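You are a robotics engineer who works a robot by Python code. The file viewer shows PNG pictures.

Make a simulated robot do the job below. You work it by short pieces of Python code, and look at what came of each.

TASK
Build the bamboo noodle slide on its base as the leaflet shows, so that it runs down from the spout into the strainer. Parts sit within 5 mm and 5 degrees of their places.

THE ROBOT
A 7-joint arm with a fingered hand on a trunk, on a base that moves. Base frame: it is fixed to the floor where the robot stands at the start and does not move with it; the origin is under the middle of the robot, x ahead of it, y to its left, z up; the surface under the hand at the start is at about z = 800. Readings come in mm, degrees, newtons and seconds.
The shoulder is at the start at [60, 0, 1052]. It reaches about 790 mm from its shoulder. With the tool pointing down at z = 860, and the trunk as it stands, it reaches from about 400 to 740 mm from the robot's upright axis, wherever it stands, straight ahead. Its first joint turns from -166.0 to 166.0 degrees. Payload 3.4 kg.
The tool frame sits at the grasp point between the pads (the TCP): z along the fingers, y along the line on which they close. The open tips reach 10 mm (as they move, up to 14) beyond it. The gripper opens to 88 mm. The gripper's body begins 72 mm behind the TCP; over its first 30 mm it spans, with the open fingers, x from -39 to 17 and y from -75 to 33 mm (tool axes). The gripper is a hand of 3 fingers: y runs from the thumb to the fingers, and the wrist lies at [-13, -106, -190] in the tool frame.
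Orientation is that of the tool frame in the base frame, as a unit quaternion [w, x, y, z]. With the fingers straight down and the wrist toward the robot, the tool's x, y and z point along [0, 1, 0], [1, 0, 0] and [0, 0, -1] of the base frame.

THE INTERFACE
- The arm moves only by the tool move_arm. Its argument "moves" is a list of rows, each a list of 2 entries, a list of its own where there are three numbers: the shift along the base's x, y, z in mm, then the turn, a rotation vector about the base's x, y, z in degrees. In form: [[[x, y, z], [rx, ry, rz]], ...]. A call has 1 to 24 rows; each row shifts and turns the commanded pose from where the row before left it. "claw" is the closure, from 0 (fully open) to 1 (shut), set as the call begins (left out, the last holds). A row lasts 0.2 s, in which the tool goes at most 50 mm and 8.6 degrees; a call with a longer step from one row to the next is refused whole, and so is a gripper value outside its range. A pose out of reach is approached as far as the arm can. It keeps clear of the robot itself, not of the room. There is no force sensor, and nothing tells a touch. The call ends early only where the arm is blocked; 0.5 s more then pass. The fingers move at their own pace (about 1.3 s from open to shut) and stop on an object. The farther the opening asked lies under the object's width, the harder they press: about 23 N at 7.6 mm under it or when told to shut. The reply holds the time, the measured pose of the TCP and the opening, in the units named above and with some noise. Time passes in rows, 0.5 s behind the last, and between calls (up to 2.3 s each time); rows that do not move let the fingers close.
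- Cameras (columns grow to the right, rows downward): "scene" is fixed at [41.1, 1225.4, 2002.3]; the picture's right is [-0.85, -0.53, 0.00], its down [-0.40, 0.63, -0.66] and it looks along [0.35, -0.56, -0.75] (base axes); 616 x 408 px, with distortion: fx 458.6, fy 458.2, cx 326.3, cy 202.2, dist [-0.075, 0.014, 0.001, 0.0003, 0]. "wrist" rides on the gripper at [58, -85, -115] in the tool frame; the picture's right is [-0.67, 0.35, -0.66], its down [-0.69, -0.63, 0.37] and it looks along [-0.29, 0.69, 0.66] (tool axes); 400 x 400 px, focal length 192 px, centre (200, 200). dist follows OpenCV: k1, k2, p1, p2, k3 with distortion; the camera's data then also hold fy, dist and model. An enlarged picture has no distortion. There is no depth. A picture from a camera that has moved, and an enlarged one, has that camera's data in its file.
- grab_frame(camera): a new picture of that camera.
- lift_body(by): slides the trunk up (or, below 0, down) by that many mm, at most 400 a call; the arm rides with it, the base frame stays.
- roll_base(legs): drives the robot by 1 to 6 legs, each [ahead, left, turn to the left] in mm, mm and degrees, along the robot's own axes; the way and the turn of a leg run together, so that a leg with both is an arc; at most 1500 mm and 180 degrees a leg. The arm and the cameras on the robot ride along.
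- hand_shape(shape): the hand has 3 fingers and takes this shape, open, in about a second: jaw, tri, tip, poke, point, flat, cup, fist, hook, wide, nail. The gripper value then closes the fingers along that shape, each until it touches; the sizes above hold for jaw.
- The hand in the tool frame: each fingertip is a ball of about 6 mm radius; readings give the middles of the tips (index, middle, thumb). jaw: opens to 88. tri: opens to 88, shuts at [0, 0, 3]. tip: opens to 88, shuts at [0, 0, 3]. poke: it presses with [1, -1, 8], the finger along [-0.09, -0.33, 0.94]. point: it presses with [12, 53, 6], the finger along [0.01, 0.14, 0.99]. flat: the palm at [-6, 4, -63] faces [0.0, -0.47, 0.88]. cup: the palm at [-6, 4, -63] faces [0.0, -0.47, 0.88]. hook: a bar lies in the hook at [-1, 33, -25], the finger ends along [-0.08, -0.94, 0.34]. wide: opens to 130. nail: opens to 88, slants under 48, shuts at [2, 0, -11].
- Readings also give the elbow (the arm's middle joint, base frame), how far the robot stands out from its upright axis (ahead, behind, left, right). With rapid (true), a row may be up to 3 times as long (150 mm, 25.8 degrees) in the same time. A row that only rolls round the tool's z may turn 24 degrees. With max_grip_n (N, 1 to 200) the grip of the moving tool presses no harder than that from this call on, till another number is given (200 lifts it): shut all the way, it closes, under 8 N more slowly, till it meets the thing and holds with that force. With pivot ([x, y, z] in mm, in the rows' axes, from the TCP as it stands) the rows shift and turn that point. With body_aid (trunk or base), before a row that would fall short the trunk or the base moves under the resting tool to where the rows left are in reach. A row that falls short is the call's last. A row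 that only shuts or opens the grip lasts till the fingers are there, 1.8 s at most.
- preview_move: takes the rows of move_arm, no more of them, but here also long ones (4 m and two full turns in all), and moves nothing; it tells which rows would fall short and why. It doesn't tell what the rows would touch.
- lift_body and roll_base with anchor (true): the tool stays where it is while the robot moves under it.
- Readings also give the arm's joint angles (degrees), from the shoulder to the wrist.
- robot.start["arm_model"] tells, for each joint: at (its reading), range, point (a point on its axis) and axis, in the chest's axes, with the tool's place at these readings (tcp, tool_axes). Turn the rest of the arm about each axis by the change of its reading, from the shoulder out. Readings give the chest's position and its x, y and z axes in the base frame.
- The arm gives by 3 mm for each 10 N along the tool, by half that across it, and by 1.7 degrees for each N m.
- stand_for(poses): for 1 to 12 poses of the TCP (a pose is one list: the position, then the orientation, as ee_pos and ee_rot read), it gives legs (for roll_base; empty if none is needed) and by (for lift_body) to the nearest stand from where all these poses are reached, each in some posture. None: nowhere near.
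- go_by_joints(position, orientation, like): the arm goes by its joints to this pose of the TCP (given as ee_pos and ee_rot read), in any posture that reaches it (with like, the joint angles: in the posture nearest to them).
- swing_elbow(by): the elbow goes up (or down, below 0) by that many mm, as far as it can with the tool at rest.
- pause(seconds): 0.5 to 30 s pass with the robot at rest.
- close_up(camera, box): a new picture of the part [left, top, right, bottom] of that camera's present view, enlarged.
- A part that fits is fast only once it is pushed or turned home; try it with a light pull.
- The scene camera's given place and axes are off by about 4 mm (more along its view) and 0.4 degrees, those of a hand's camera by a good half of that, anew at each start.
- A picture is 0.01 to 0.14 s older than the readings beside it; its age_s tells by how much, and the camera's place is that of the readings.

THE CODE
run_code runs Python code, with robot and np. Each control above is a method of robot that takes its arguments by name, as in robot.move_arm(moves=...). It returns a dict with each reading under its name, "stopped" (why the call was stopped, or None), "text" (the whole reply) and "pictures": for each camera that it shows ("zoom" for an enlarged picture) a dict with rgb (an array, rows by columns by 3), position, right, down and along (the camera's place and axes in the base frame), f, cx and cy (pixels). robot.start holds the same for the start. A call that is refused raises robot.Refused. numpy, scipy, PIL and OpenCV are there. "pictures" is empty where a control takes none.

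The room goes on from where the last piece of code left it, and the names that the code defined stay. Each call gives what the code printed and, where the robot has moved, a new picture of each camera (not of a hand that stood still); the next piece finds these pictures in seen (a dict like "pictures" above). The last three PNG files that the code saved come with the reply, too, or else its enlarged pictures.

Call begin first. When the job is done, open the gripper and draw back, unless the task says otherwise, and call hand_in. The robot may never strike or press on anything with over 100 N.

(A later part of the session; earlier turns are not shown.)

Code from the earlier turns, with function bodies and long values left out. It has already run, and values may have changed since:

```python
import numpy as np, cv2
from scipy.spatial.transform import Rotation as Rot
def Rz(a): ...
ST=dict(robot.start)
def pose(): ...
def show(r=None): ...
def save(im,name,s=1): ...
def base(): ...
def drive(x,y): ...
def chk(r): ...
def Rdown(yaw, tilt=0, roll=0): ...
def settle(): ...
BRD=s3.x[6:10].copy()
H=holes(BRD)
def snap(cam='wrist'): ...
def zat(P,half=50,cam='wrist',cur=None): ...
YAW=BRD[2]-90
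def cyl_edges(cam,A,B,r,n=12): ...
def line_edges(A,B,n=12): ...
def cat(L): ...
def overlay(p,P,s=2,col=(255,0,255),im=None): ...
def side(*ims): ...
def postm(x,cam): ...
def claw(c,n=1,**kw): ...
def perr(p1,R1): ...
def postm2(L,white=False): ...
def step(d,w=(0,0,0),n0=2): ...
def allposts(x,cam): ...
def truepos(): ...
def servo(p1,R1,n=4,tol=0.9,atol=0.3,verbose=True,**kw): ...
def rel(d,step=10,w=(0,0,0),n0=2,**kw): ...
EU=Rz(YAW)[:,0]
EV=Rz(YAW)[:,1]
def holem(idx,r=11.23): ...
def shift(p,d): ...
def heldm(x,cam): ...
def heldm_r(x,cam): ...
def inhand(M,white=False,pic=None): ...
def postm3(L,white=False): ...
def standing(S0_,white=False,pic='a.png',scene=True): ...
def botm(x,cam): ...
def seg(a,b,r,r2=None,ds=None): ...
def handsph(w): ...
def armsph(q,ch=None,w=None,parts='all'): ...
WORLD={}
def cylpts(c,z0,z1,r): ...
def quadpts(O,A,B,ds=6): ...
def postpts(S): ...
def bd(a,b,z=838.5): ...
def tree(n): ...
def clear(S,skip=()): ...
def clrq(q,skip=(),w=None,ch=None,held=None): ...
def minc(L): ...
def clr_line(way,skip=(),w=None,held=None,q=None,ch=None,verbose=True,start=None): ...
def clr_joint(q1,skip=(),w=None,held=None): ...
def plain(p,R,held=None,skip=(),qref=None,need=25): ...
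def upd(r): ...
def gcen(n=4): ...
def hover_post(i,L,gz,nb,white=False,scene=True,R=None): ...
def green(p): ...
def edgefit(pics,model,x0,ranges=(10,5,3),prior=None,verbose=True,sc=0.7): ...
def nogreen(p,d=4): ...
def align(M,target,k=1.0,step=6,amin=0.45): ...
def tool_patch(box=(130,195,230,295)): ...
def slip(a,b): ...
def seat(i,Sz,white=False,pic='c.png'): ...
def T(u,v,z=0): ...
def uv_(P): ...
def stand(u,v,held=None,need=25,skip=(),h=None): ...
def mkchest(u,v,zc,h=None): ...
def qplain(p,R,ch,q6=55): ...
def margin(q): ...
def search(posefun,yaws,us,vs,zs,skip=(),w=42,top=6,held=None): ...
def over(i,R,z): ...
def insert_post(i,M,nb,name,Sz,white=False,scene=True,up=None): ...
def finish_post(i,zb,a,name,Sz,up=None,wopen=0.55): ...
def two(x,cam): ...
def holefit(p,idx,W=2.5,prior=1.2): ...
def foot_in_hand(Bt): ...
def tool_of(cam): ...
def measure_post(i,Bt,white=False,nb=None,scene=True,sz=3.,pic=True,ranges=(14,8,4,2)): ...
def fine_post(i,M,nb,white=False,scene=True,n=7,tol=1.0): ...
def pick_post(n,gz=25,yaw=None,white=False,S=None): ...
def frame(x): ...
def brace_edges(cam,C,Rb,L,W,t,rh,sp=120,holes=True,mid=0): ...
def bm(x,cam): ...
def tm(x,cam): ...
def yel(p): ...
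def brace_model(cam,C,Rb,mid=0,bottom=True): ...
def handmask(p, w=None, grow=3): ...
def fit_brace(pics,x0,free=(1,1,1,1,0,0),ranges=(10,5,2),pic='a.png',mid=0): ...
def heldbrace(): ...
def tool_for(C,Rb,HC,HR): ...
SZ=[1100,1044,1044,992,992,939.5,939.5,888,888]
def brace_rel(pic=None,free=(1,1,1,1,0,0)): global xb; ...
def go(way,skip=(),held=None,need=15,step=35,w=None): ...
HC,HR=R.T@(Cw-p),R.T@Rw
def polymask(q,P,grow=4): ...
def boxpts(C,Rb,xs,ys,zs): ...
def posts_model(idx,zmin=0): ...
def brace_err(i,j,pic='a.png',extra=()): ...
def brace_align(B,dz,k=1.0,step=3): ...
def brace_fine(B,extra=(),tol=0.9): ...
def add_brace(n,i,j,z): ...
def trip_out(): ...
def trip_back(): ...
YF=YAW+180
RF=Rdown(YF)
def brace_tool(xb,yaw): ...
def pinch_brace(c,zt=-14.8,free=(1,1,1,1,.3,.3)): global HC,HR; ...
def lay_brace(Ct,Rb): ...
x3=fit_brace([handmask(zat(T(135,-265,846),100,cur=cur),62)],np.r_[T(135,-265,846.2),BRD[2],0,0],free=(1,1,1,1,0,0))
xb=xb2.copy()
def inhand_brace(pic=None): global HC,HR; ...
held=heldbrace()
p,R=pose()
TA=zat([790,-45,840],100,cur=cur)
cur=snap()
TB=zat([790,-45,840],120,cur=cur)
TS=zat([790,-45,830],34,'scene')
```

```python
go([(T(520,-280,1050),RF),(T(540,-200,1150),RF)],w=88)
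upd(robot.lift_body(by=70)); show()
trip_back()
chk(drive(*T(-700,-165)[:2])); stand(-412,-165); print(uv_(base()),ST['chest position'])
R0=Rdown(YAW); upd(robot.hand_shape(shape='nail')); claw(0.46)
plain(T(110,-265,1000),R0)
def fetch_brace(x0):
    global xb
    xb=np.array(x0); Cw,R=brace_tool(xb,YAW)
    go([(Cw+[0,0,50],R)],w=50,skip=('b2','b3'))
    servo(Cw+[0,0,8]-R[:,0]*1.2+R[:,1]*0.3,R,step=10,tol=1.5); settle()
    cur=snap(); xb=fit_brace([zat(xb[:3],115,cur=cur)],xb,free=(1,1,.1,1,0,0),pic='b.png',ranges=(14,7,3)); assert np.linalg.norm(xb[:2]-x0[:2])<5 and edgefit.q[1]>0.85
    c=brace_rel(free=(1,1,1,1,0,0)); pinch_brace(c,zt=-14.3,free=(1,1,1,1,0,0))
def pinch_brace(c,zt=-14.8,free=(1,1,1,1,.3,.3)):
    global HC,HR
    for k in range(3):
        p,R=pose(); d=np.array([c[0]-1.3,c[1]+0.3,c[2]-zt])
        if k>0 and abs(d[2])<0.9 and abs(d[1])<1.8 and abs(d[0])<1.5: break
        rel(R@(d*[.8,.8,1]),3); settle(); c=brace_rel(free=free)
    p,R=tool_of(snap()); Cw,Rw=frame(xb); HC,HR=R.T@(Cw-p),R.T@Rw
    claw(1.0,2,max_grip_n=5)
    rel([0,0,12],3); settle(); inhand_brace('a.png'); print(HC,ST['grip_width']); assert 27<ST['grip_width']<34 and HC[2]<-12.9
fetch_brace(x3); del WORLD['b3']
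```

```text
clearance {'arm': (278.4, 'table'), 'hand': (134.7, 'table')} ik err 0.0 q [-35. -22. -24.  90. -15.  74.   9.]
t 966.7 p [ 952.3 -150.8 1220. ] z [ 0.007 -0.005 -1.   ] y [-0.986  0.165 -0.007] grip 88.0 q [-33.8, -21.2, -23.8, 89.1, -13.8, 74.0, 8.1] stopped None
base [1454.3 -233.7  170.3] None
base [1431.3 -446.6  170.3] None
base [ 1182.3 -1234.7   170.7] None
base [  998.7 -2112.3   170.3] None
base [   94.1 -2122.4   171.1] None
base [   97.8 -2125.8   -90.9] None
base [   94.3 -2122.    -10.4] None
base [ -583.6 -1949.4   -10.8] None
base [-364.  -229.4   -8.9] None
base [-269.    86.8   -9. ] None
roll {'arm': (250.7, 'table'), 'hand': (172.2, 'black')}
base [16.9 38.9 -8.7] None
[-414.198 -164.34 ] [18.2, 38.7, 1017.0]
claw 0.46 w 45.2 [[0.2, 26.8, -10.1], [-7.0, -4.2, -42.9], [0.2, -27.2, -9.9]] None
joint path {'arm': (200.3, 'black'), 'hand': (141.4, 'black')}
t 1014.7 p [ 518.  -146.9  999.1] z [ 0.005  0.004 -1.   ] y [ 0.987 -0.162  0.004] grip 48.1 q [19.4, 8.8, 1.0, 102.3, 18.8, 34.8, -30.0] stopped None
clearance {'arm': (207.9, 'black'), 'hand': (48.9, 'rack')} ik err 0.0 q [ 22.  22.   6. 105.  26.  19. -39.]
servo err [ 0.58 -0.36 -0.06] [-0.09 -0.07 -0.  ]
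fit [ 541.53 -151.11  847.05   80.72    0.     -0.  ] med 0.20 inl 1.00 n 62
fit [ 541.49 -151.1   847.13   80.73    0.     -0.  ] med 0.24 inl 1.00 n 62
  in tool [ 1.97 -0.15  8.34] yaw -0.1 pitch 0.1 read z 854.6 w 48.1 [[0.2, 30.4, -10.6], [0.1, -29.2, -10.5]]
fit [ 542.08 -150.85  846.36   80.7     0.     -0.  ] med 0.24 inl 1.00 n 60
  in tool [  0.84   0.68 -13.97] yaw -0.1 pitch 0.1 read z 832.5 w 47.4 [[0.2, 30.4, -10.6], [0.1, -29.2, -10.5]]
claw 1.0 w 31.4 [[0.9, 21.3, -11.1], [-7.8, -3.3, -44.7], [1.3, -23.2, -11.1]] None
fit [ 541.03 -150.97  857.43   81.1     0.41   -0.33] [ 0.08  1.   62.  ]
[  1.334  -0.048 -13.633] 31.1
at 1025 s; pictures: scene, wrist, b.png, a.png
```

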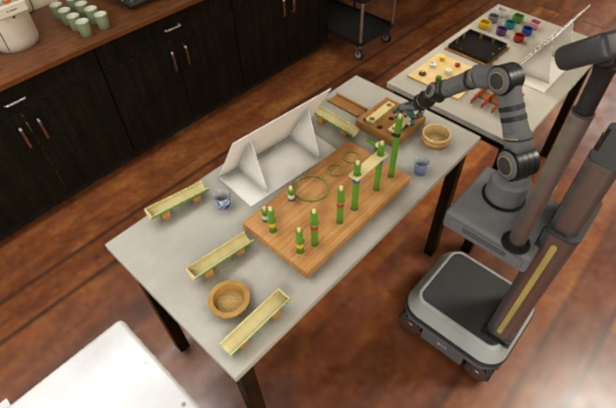

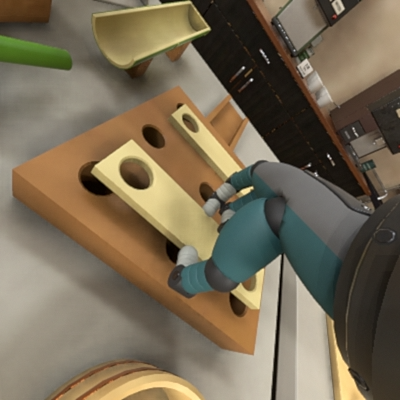

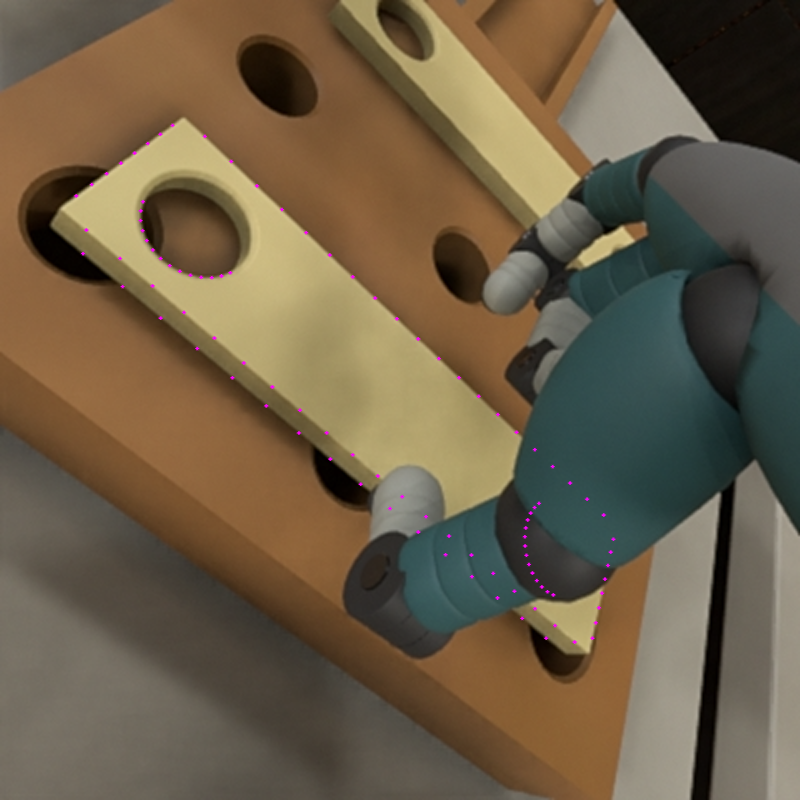

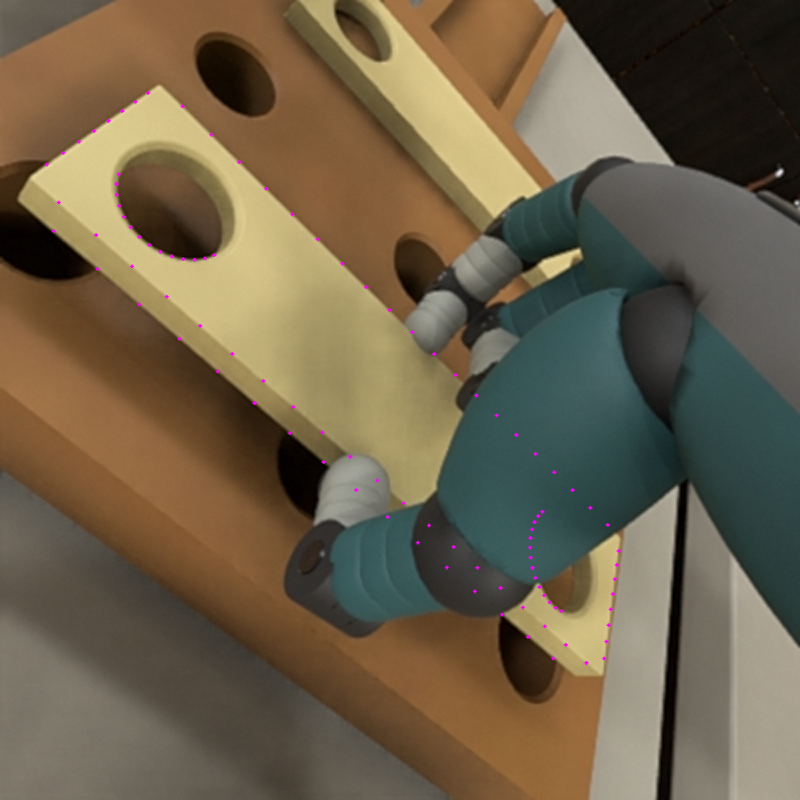

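```python
import inspect
held=heldbrace()
rel([0,0,40],8)
show()
```

```text
t 1026.3 p [ 541.8 -152.2  884.1] z [-0.001  0.002 -1.   ] y [ 0.987 -0.162 -0.002] grip 31.1 q [23.5, 23.9, 7.2, 105.0, 25.9, 17.3, -39.7] stopped None
at 1026 s; pictures: scene, wrist
```

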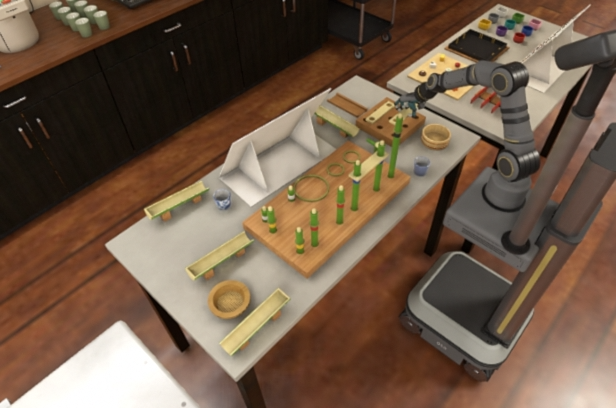

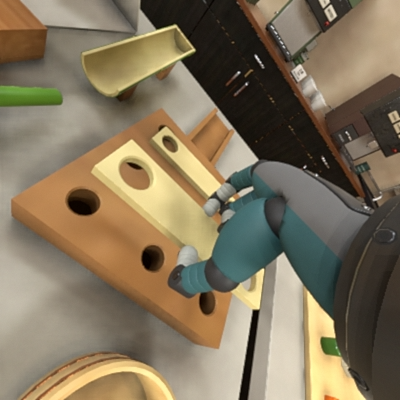

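```python
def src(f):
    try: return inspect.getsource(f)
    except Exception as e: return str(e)
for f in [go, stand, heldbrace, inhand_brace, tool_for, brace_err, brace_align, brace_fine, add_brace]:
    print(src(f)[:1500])
print(HC,HR, list(WORLD.keys()))
print(H, SZ, BRD)
```

```text
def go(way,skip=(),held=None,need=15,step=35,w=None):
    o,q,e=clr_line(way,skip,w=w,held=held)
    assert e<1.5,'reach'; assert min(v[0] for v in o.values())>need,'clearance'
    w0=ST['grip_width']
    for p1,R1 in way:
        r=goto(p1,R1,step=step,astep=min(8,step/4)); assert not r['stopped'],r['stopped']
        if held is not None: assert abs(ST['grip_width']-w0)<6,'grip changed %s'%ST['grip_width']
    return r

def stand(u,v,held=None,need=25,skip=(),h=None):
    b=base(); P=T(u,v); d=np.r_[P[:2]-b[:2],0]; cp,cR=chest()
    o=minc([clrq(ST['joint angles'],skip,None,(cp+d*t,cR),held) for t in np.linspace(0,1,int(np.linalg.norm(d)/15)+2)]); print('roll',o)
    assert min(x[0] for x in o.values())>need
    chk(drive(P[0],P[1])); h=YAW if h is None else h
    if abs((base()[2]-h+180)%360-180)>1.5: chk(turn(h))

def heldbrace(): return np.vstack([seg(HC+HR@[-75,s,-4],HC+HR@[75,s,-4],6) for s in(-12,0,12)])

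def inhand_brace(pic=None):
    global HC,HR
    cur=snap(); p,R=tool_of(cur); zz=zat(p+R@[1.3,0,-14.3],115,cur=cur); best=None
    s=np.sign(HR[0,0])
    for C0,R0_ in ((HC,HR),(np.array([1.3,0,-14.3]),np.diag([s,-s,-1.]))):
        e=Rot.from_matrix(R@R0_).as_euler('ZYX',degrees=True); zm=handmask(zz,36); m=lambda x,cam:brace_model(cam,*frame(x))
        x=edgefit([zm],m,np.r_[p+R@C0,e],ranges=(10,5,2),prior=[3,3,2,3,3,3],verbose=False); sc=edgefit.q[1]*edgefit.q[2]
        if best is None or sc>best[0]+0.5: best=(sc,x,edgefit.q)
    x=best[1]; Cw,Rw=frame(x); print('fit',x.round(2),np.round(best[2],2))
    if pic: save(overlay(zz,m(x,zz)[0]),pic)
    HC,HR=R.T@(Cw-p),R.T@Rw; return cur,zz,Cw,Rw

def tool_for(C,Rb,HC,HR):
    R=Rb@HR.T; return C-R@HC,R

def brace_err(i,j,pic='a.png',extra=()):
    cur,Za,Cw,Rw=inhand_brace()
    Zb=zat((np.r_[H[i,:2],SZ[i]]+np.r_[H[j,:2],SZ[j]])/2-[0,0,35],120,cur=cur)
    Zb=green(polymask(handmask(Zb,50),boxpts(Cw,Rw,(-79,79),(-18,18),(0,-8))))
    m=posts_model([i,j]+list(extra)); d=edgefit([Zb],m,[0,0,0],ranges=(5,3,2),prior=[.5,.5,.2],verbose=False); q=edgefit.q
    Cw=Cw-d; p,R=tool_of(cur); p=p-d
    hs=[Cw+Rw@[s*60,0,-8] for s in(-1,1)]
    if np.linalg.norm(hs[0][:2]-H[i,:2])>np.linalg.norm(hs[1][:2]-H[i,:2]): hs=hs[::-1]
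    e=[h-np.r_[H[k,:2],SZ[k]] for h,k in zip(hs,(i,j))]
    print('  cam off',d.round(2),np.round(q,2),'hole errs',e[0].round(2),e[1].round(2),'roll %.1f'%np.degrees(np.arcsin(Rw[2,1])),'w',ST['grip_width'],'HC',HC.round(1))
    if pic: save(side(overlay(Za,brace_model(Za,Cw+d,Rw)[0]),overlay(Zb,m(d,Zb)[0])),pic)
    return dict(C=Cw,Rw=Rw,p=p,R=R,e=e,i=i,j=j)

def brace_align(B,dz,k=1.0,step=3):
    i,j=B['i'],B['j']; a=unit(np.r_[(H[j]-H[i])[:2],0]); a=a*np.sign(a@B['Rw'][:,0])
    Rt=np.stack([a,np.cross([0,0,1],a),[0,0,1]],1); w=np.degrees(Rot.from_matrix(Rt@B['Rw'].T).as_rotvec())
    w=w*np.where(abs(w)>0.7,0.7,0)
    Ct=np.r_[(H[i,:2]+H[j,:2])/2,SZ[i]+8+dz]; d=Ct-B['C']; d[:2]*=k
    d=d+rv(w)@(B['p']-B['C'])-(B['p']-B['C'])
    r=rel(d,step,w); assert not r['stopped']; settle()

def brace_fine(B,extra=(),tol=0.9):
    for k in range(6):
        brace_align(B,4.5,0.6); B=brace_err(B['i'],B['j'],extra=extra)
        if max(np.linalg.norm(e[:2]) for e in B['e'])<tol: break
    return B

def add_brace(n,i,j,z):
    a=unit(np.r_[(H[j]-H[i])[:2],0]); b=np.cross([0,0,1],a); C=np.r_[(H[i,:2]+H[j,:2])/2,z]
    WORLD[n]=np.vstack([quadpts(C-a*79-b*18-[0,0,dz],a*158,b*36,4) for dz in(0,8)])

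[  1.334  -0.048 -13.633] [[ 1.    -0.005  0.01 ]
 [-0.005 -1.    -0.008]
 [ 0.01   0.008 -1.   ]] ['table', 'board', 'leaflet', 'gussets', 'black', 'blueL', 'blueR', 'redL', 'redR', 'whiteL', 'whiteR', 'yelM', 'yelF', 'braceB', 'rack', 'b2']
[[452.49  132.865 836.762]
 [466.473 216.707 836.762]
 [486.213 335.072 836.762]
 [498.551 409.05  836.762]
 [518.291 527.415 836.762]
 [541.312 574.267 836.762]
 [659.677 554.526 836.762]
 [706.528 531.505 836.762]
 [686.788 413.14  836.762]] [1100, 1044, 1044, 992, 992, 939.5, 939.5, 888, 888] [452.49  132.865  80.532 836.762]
at 1026 s; pictures: none, as the robot has not moved
```

```python
held=heldbrace()
R0=Rdown(YAW)
go([(T(135,-265,1000),R0),(T(135,-200,1160),R0)],held=held,need=10,step=16,w=50)
show()
stand(-490,360,held)
show(); print(base(), uv_(pose()[0]))
```

```text
clearance {'arm': (209.2, 'black'), 'hand': (55.9, 'rack'), 'held': (68.3, 'rack')} ik err 0.0 q [10. 11.  2. 70.  4. 63. -8.]
t 1031.0 p [ 553.6  -84.8 1161. ] z [ 0.001 -0.002 -1.   ] y [ 0.987 -0.161  0.002] grip 31.1 q [9.0, 11.5, 1.4, 68.7, 4.5, 63.0, -7.8] stopped None
roll {'arm': (182.3, 'black'), 'hand': (83.5, 'black'), 'held': (90.1, 'black')}
base [ 30.9 571.3  -9.1] None
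t 1034.2 p [ 566.4  443.4 1161.1] z [ 0.001 -0.002 -1.   ] y [ 0.985 -0.17   0.002] grip 31.1 q [9.0, 11.4, 1.4, 68.9, 4.5, 62.9, -7.8] stopped None
[ 30.9 571.3  -9.1] [ 61.274 325.043]
at 1034 s; pictures: scene, wrist
```

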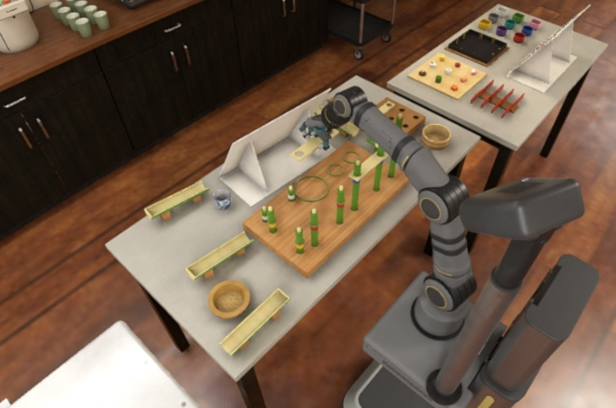

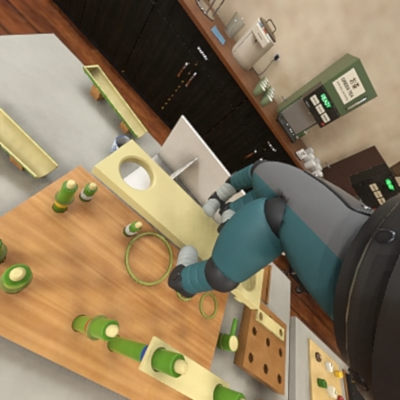

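```python
i,j=3,4
cur,Za,Cw,Rw=inhand_brace('a.png')
Rb=Rz(BRD[2])
if (Rb@HR.T)[:,1]@EU<0: Rb=Rz(BRD[2]+180)
Cb=np.r_[(H[i,:2]+H[j,:2])/2,SZ[i]+17+8+14]
pt,Rt=tool_for(Cb,Rb,HC,HR); print(pt,Rt.round(3))
held=heldbrace()
go([(pt+[0,0,70],Rt),(pt,Rt)],held=held,need=8,step=15); settle(); show()
B=brace_err(i,j,extra=(5,6))
```

```text
fit [ 567.39  444.51 1175.09   80.48    0.53   -0.36] [ 0.19  0.95 63.  ]
[ 508.148  467.029 1017.404] [[ 0.169  0.986 -0.004]
 [ 0.986 -0.169  0.011]
 [ 0.011 -0.006 -1.   ]]
clearance {'arm': (156.8, 'blueR'), 'hand': (42.5, 'redL'), 'held': (12.0, 'redR')} ik err 0.0 q [  9.  -3.   1. 113.   8.  34. -12.]
t 1038.0 p [ 508.1  467.5 1018.2] z [-0.005  0.012 -1.   ] y [ 0.985 -0.17  -0.007] grip 30.6 q [8.5, -3.1, 1.1, 112.1, 8.2, 34.8, -11.8] stopped None
fit [ 508.34  467.25 1033.15   78.66   -0.61    0.45] [ 0.22  1.   64.  ]
  cam off [-0.3   0.04  0.08] [  0.27   0.93 106.  ] hole errs [-1.75 -0.57 32.43] [ 2.11 -1.29 33.71] roll 0.5 w 30.6 HC [  1.6   0.1 -13.7]
at 1038 s; pictures: scene, wrist, a.png
```

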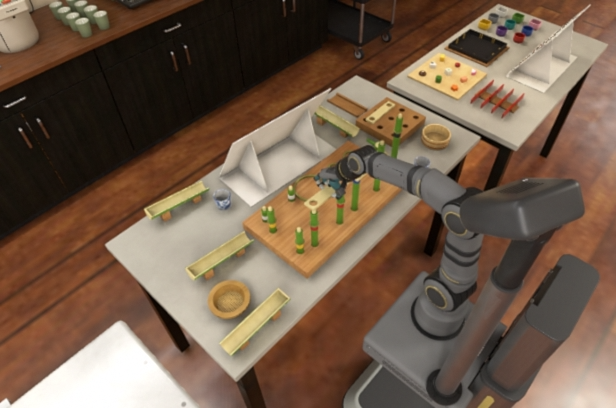

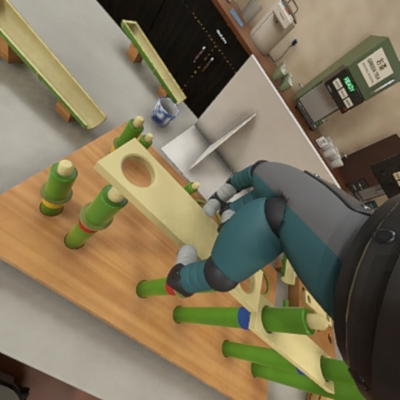

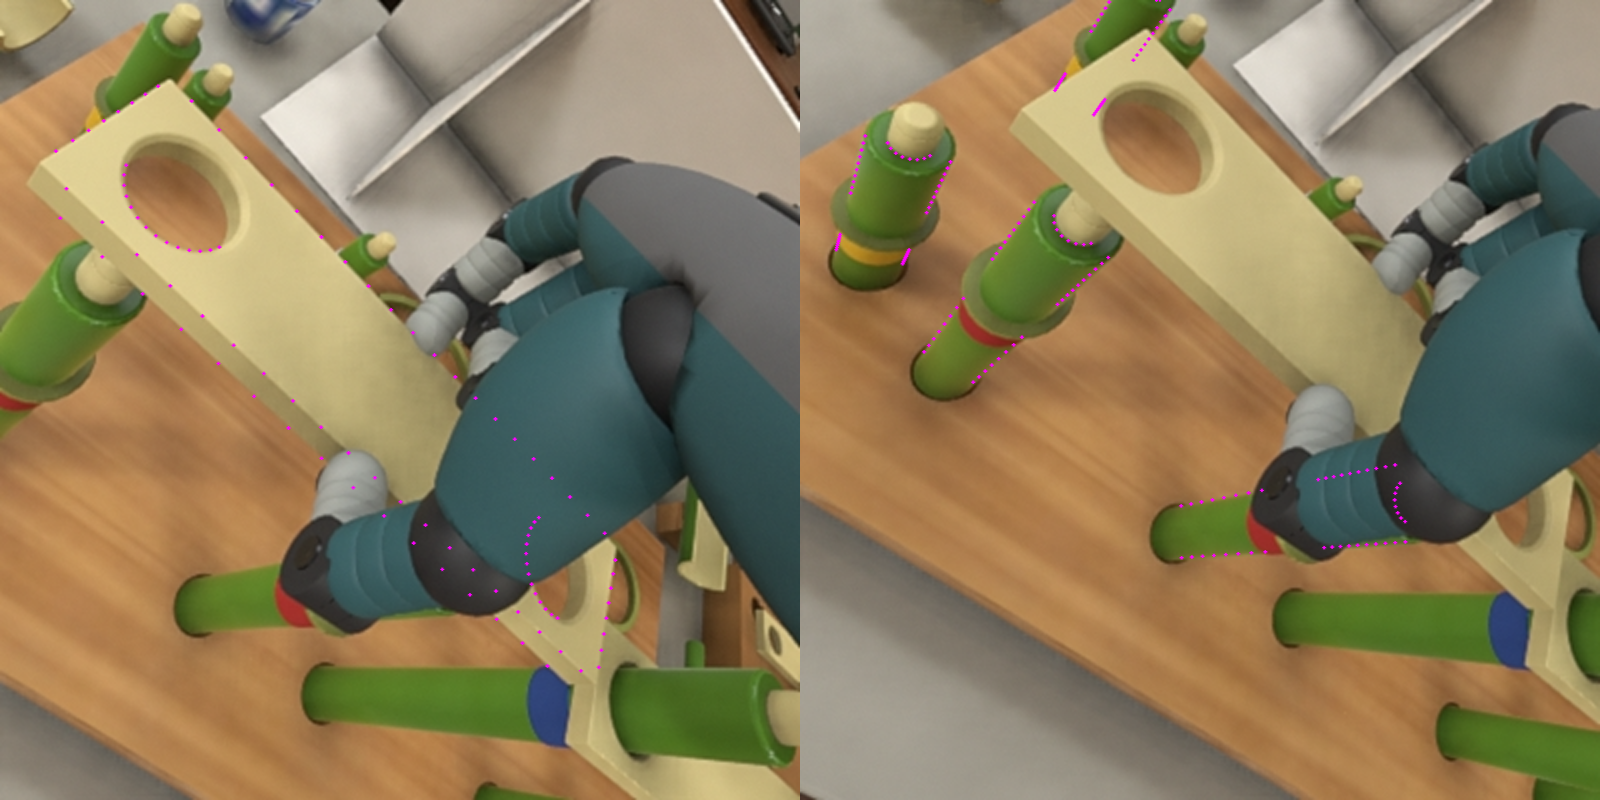

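```python
brace_align(B,22)
B=brace_err(i,j,extra=(5,6))
```

```text
fit [ 509.58  467.39 1020.72   81.53    0.09    1.07] [ 0.18  0.98 62.  ]
  cam off [ 1.1  -0.3   0.08] [ 0.48  0.87 91.  ] hole errs [ 0.94 -0.69 20.74] [-1.12 -0.37 20.54] roll 1.1 w 30.4 HC [  1.3   0.2 -13.4]
at 1040 s; pictures: scene, wrist, a.png
```

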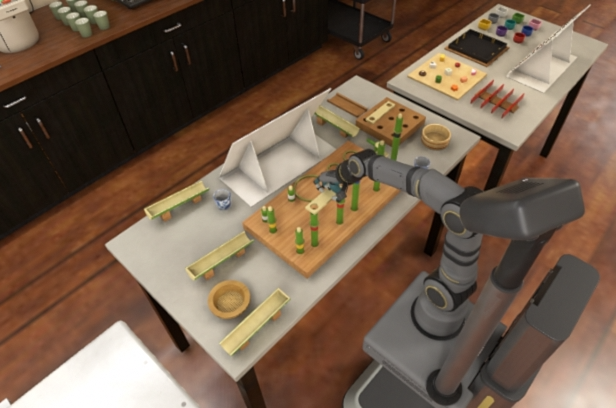

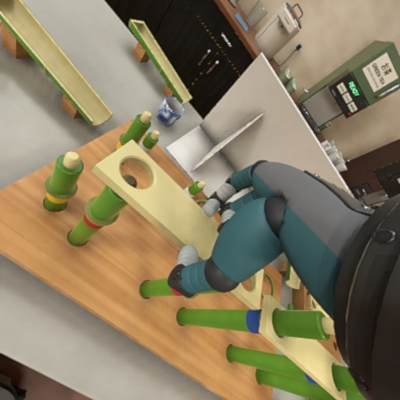

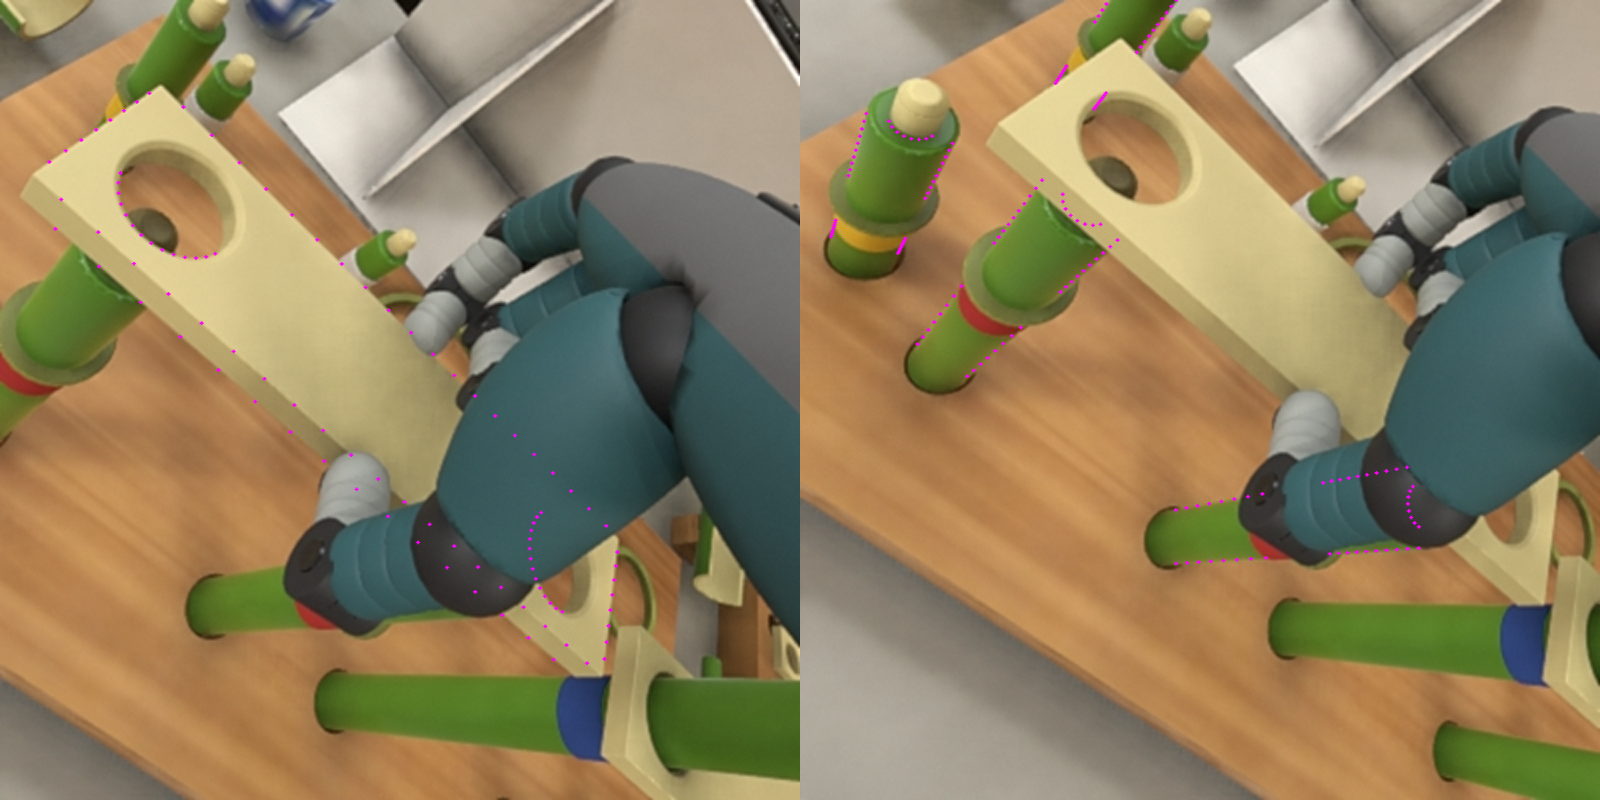

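```python
B=brace_fine(B,(5,6))
```

```text
fit [ 507.7   468.53 1004.68   80.98   -0.22    0.57] [ 0.22  0.98 63.  ]
  cam off [-0.37  0.8   0.05] [ 0.31  0.9  82.  ] hole errs [ 0.04 -0.53  4.4 ] [-0.9  -0.38  4.86] roll 0.6 w 30.4 HC [  1.4   0.2 -13.5]
fit [ 507.41  469.35 1005.27   81.04   -0.2     0.51] [ 0.18  1.   63.  ]
  cam off [-0.16  0.96  0.09] [ 0.3   0.92 79.  ] hole errs [-0.39  0.1   4.98] [-1.44  0.27  5.39] roll 0.5 w 30.4 HC [  1.4   0.2 -13.5]
fit [ 509.05  468.81 1003.94   81.05   -0.26    0.69] [ 0.12  1.   62.  ]
  cam off [-0.08  0.74  0.06] [ 0.29  0.93 82.  ] hole errs [ 1.15 -0.2   3.6 ] [ 0.07 -0.02  4.16] roll 0.7 w 30.4 HC [  1.3   0.2 -13.5]
fit [ 508.03  469.1  1004.63   80.97   -0.19    0.48] [ 0.2  1.  63. ]
  cam off [-0.44  0.53  0.02] [ 0.26  0.84 82.  ] hole errs [0.44 0.29 4.41] [-0.46  0.44  4.81] roll 0.5 w 30.4 HC [  1.4   0.3 -13.4]
at 1046 s; pictures: scene, wrist, a.png
```

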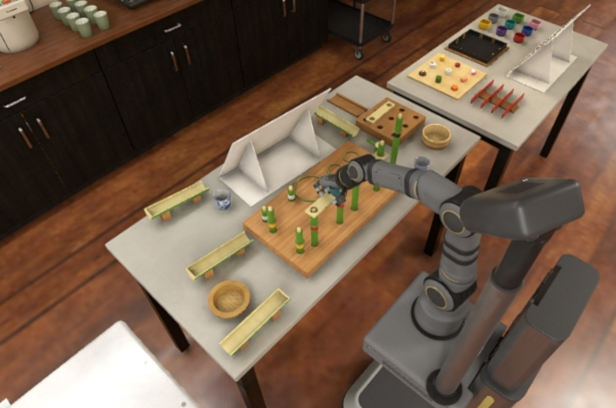

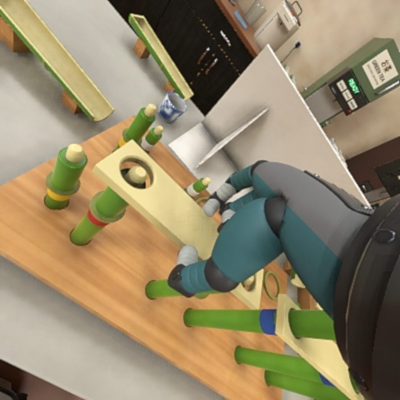

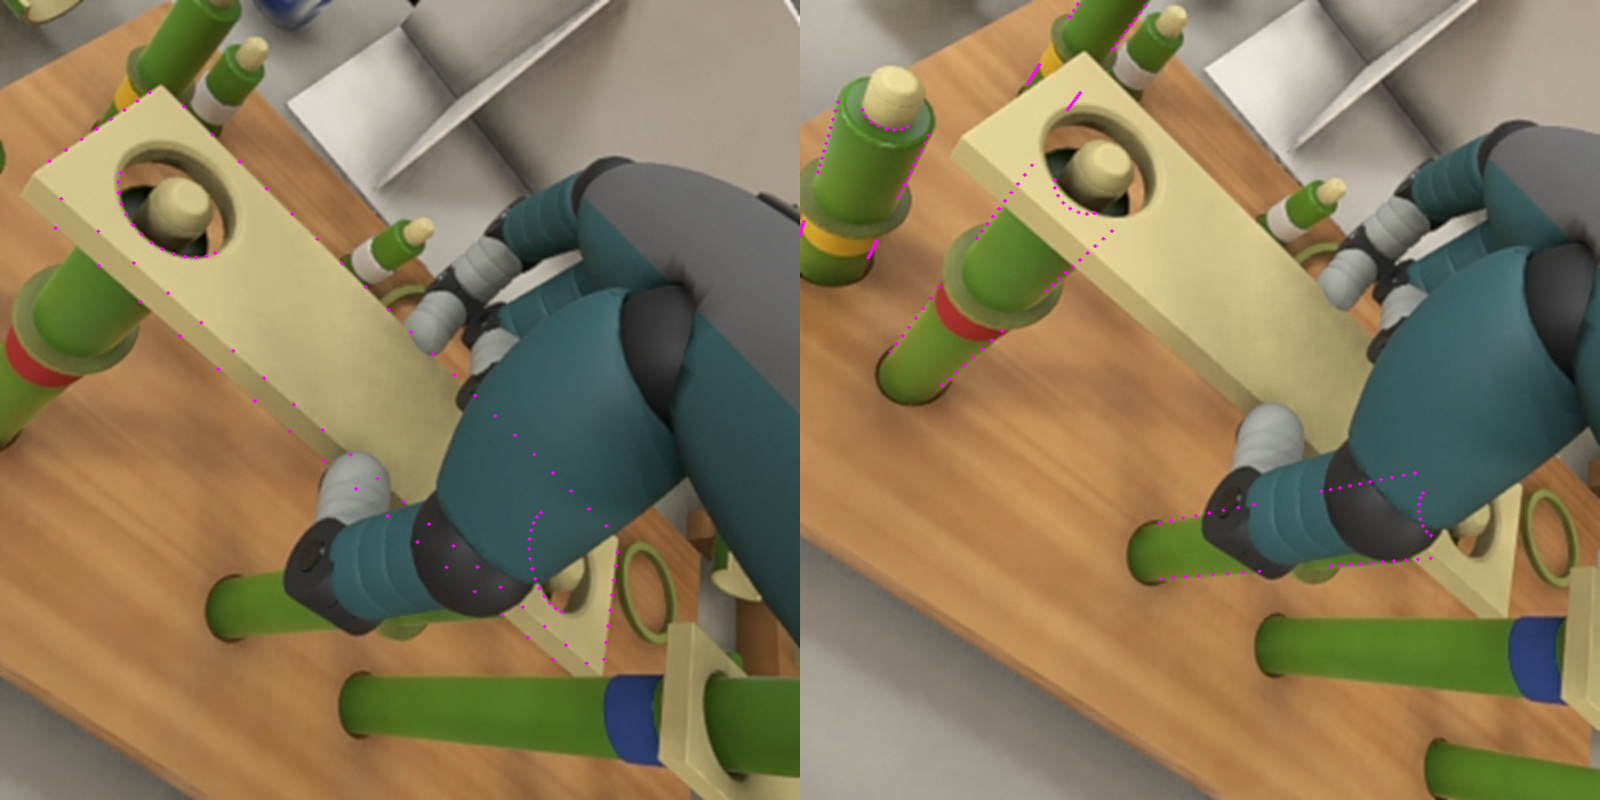

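```python
rel([0,0,-11],1.5); settle()
B=brace_err(i,j,extra=(5,6))
```

```text
fit [508.32 468.97 992.82  81.07  -0.58   0.72] [ 0.19  0.95 62.  ]
  cam off [-0.01  0.79  0.05] [ 0.29  0.91 67.  ] hole errs [ 0.38 -0.04 -7.84] [-0.73  0.13 -6.62] roll 0.7 w 30.4 HC [  1.3   0.1 -13.5]
at 1048 s; pictures: scene, wrist, a.png
```

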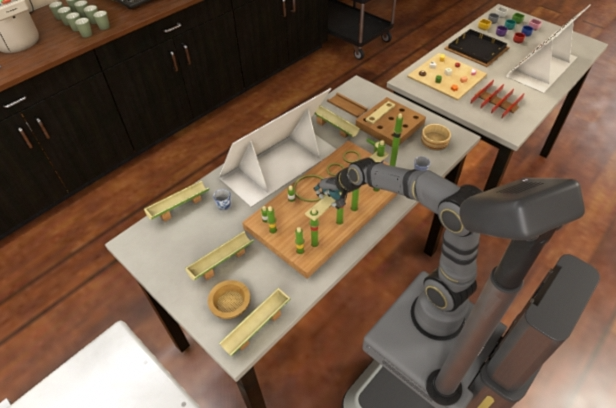

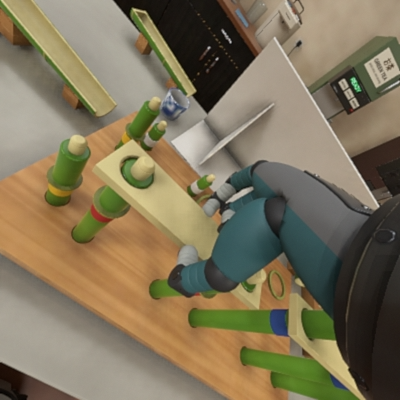

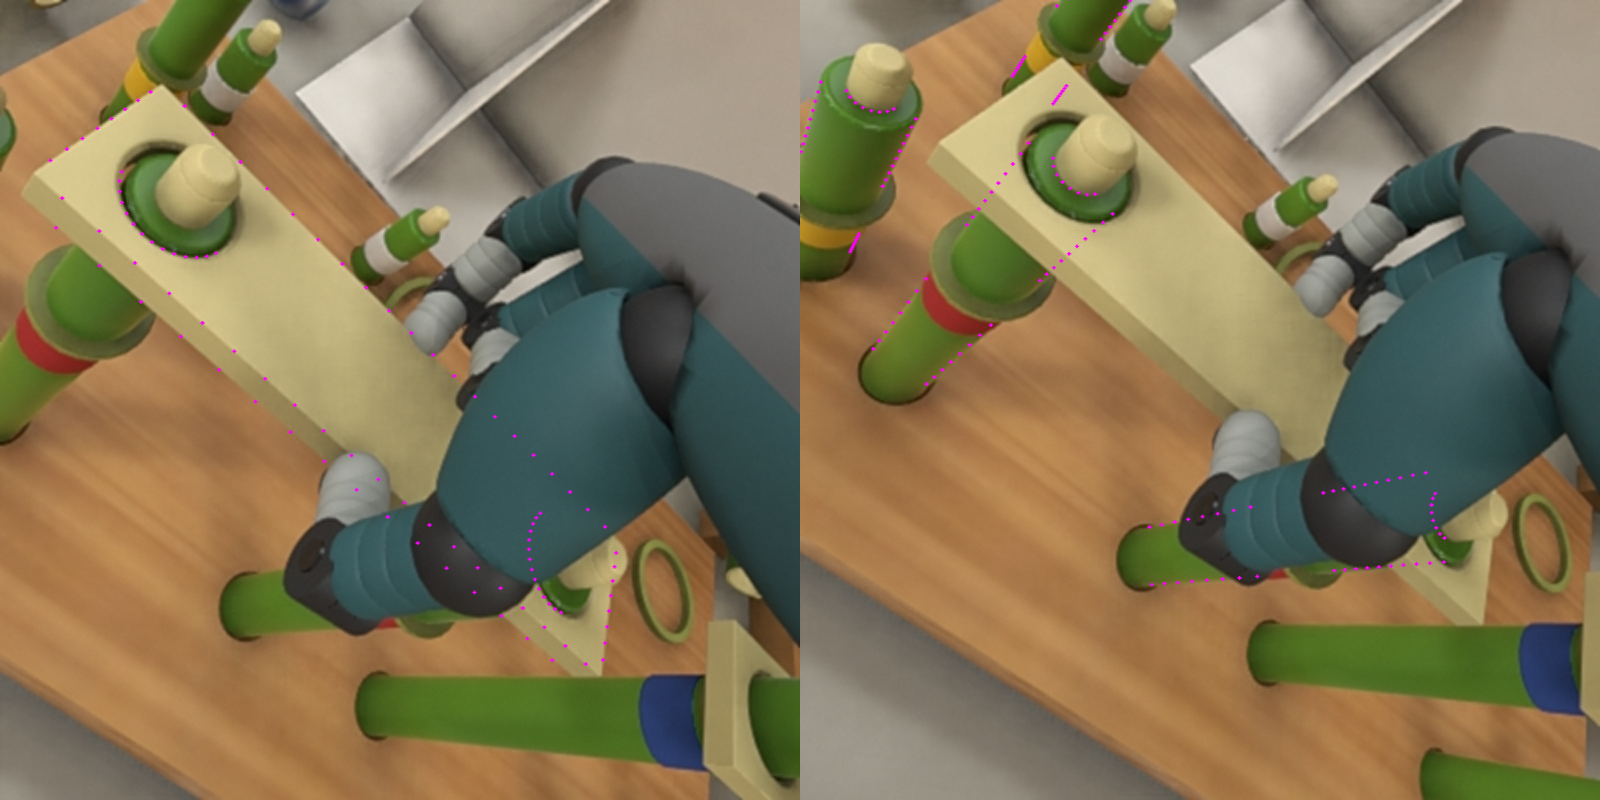

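```python
for k in range(2):
    em=(B['e'][0]+B['e'][1])/2
    r=rel([-0.5*em[0],-0.5*em[1],-17],2.5); assert not r['stopped']; settle()
    B=brace_err(i,j,extra=(5,6))
    assert abs(B['e'][0][2]-B['e'][1][2])<4 and abs(HC[2]+13.5)<1.5
```

```text
fit [507.44 469.47 975.67  82.39  -0.28  -0.7 ] [ 0.2   0.97 59.  ]
  cam off [0.1  0.68 0.05] [ 0.47  0.92 59.  ] hole errs [  0.94   0.29 -24.67] [ -2.91   0.87 -24.09] roll -0.7 w 29.6 HC [  1.1  -0.5 -13.2]
fit [510.75 469.05 958.84  81.63  -0.05   0.11] [ 0.21  0.93 57.  ]
  cam off [ 0.52  0.59 -0.01] [ 0.53  0.85 67.  ] hole errs [  2.93   0.07 -41.2 ] [  0.66   0.42 -41.09] roll 0.1 w 31.3 HC [  0.8   0.2 -14.1]
at 1053 s; pictures: scene, wrist, a.png
```

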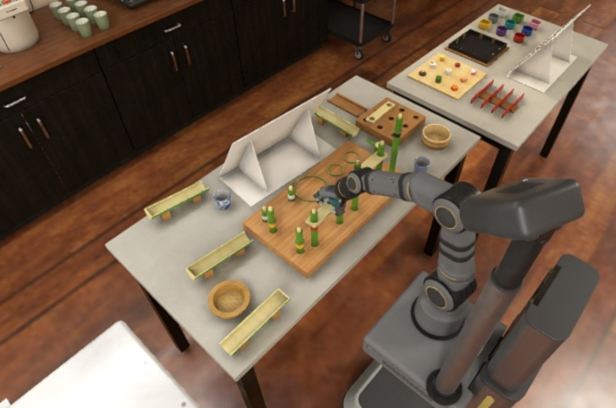

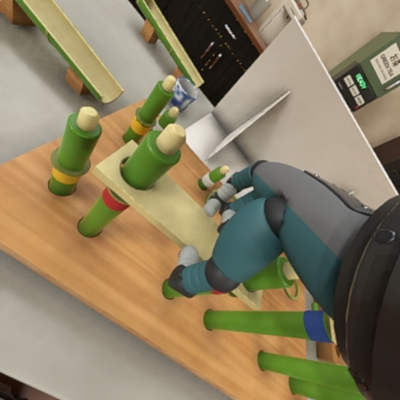

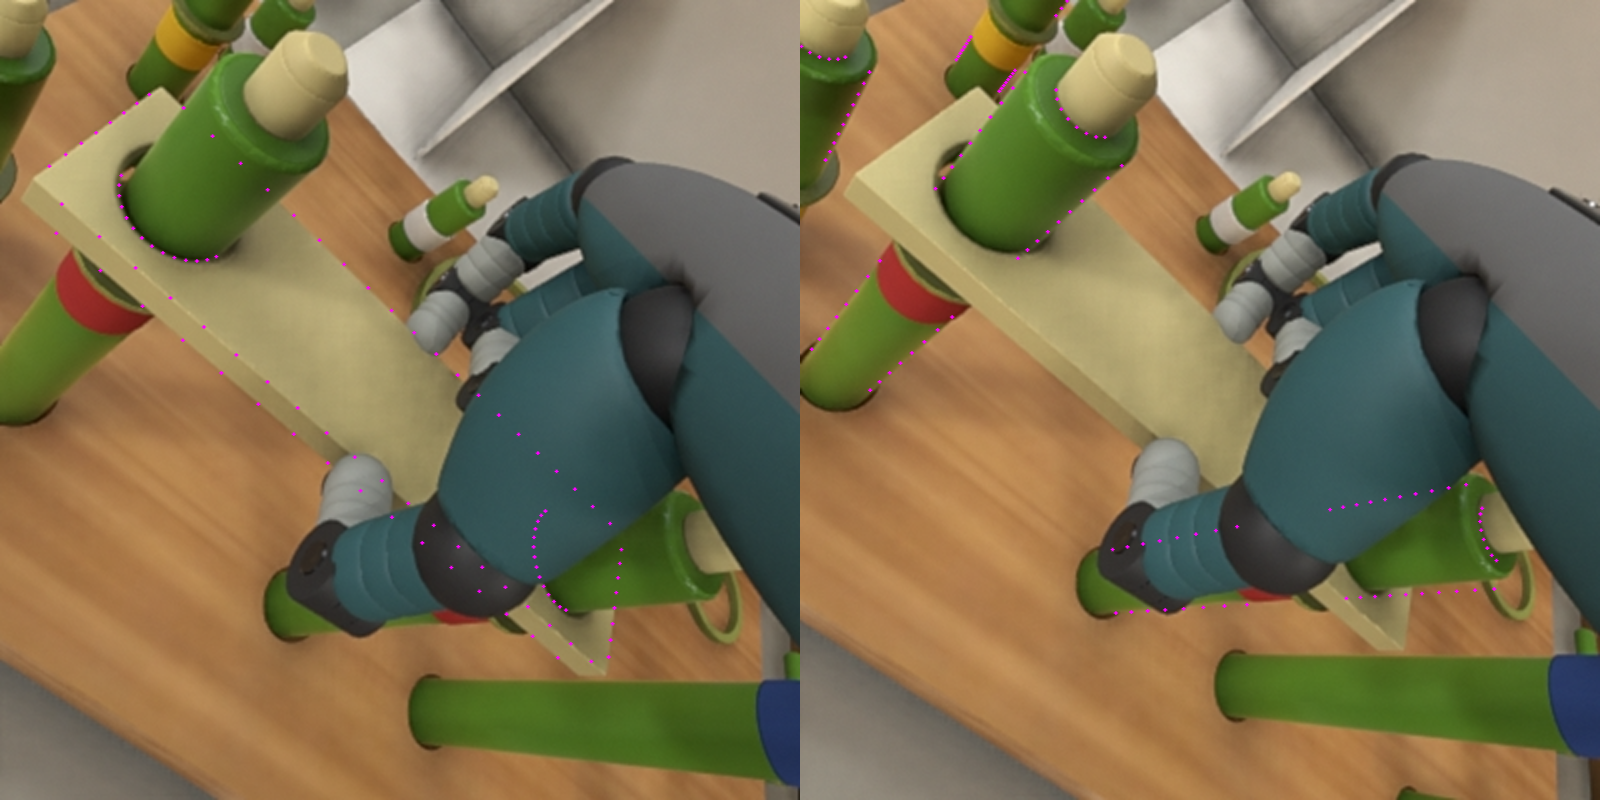

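```python
em=(B['e'][0]+B['e'][1])/2
r=rel([-0.6*em[0],-0.6*em[1],-8.5],1.5); assert not r['stopped']; settle()
B=brace_err(i,j,extra=(5,6))
claw(0.42,2); show()
rel([0,0,30],6); rel([0,0,90],18); show()
add_brace('braceR',i,j,SZ[i]-42)
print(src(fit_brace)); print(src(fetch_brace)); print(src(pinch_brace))
```

```text
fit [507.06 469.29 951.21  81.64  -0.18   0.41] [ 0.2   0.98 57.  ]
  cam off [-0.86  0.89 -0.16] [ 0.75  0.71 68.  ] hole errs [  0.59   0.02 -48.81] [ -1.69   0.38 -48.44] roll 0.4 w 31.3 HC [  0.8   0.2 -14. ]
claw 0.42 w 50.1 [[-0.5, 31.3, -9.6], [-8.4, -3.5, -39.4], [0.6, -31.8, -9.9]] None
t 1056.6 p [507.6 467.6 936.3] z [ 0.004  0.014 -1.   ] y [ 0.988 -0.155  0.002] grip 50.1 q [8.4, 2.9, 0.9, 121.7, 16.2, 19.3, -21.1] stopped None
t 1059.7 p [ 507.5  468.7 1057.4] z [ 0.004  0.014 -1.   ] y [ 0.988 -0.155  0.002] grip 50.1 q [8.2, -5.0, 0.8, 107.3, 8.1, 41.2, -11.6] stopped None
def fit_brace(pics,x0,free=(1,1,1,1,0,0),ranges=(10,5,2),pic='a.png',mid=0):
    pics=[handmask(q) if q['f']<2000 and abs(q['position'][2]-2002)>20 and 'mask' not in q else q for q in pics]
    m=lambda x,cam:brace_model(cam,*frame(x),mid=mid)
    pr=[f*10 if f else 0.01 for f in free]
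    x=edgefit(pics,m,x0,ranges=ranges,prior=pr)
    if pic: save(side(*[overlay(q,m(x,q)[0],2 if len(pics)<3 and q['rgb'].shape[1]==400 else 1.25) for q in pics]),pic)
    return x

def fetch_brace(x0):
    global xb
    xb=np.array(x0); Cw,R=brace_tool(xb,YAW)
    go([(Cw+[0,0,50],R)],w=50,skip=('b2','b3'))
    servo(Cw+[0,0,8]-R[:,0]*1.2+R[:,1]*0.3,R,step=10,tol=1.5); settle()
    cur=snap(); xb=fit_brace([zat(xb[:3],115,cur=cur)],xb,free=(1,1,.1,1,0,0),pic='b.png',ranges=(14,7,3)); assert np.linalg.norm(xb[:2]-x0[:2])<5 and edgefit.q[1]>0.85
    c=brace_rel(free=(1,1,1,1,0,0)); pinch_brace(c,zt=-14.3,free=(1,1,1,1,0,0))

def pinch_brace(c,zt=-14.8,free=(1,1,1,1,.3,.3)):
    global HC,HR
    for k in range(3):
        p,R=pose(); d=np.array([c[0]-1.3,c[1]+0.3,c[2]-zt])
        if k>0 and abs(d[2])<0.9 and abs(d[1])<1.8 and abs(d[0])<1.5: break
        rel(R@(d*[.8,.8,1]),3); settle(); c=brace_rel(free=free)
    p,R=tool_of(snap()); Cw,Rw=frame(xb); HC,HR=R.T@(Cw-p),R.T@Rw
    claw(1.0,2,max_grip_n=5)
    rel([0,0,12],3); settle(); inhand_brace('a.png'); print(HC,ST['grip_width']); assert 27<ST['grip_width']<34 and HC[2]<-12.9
at 1060 s; pictures: scene, wrist, a.png
```

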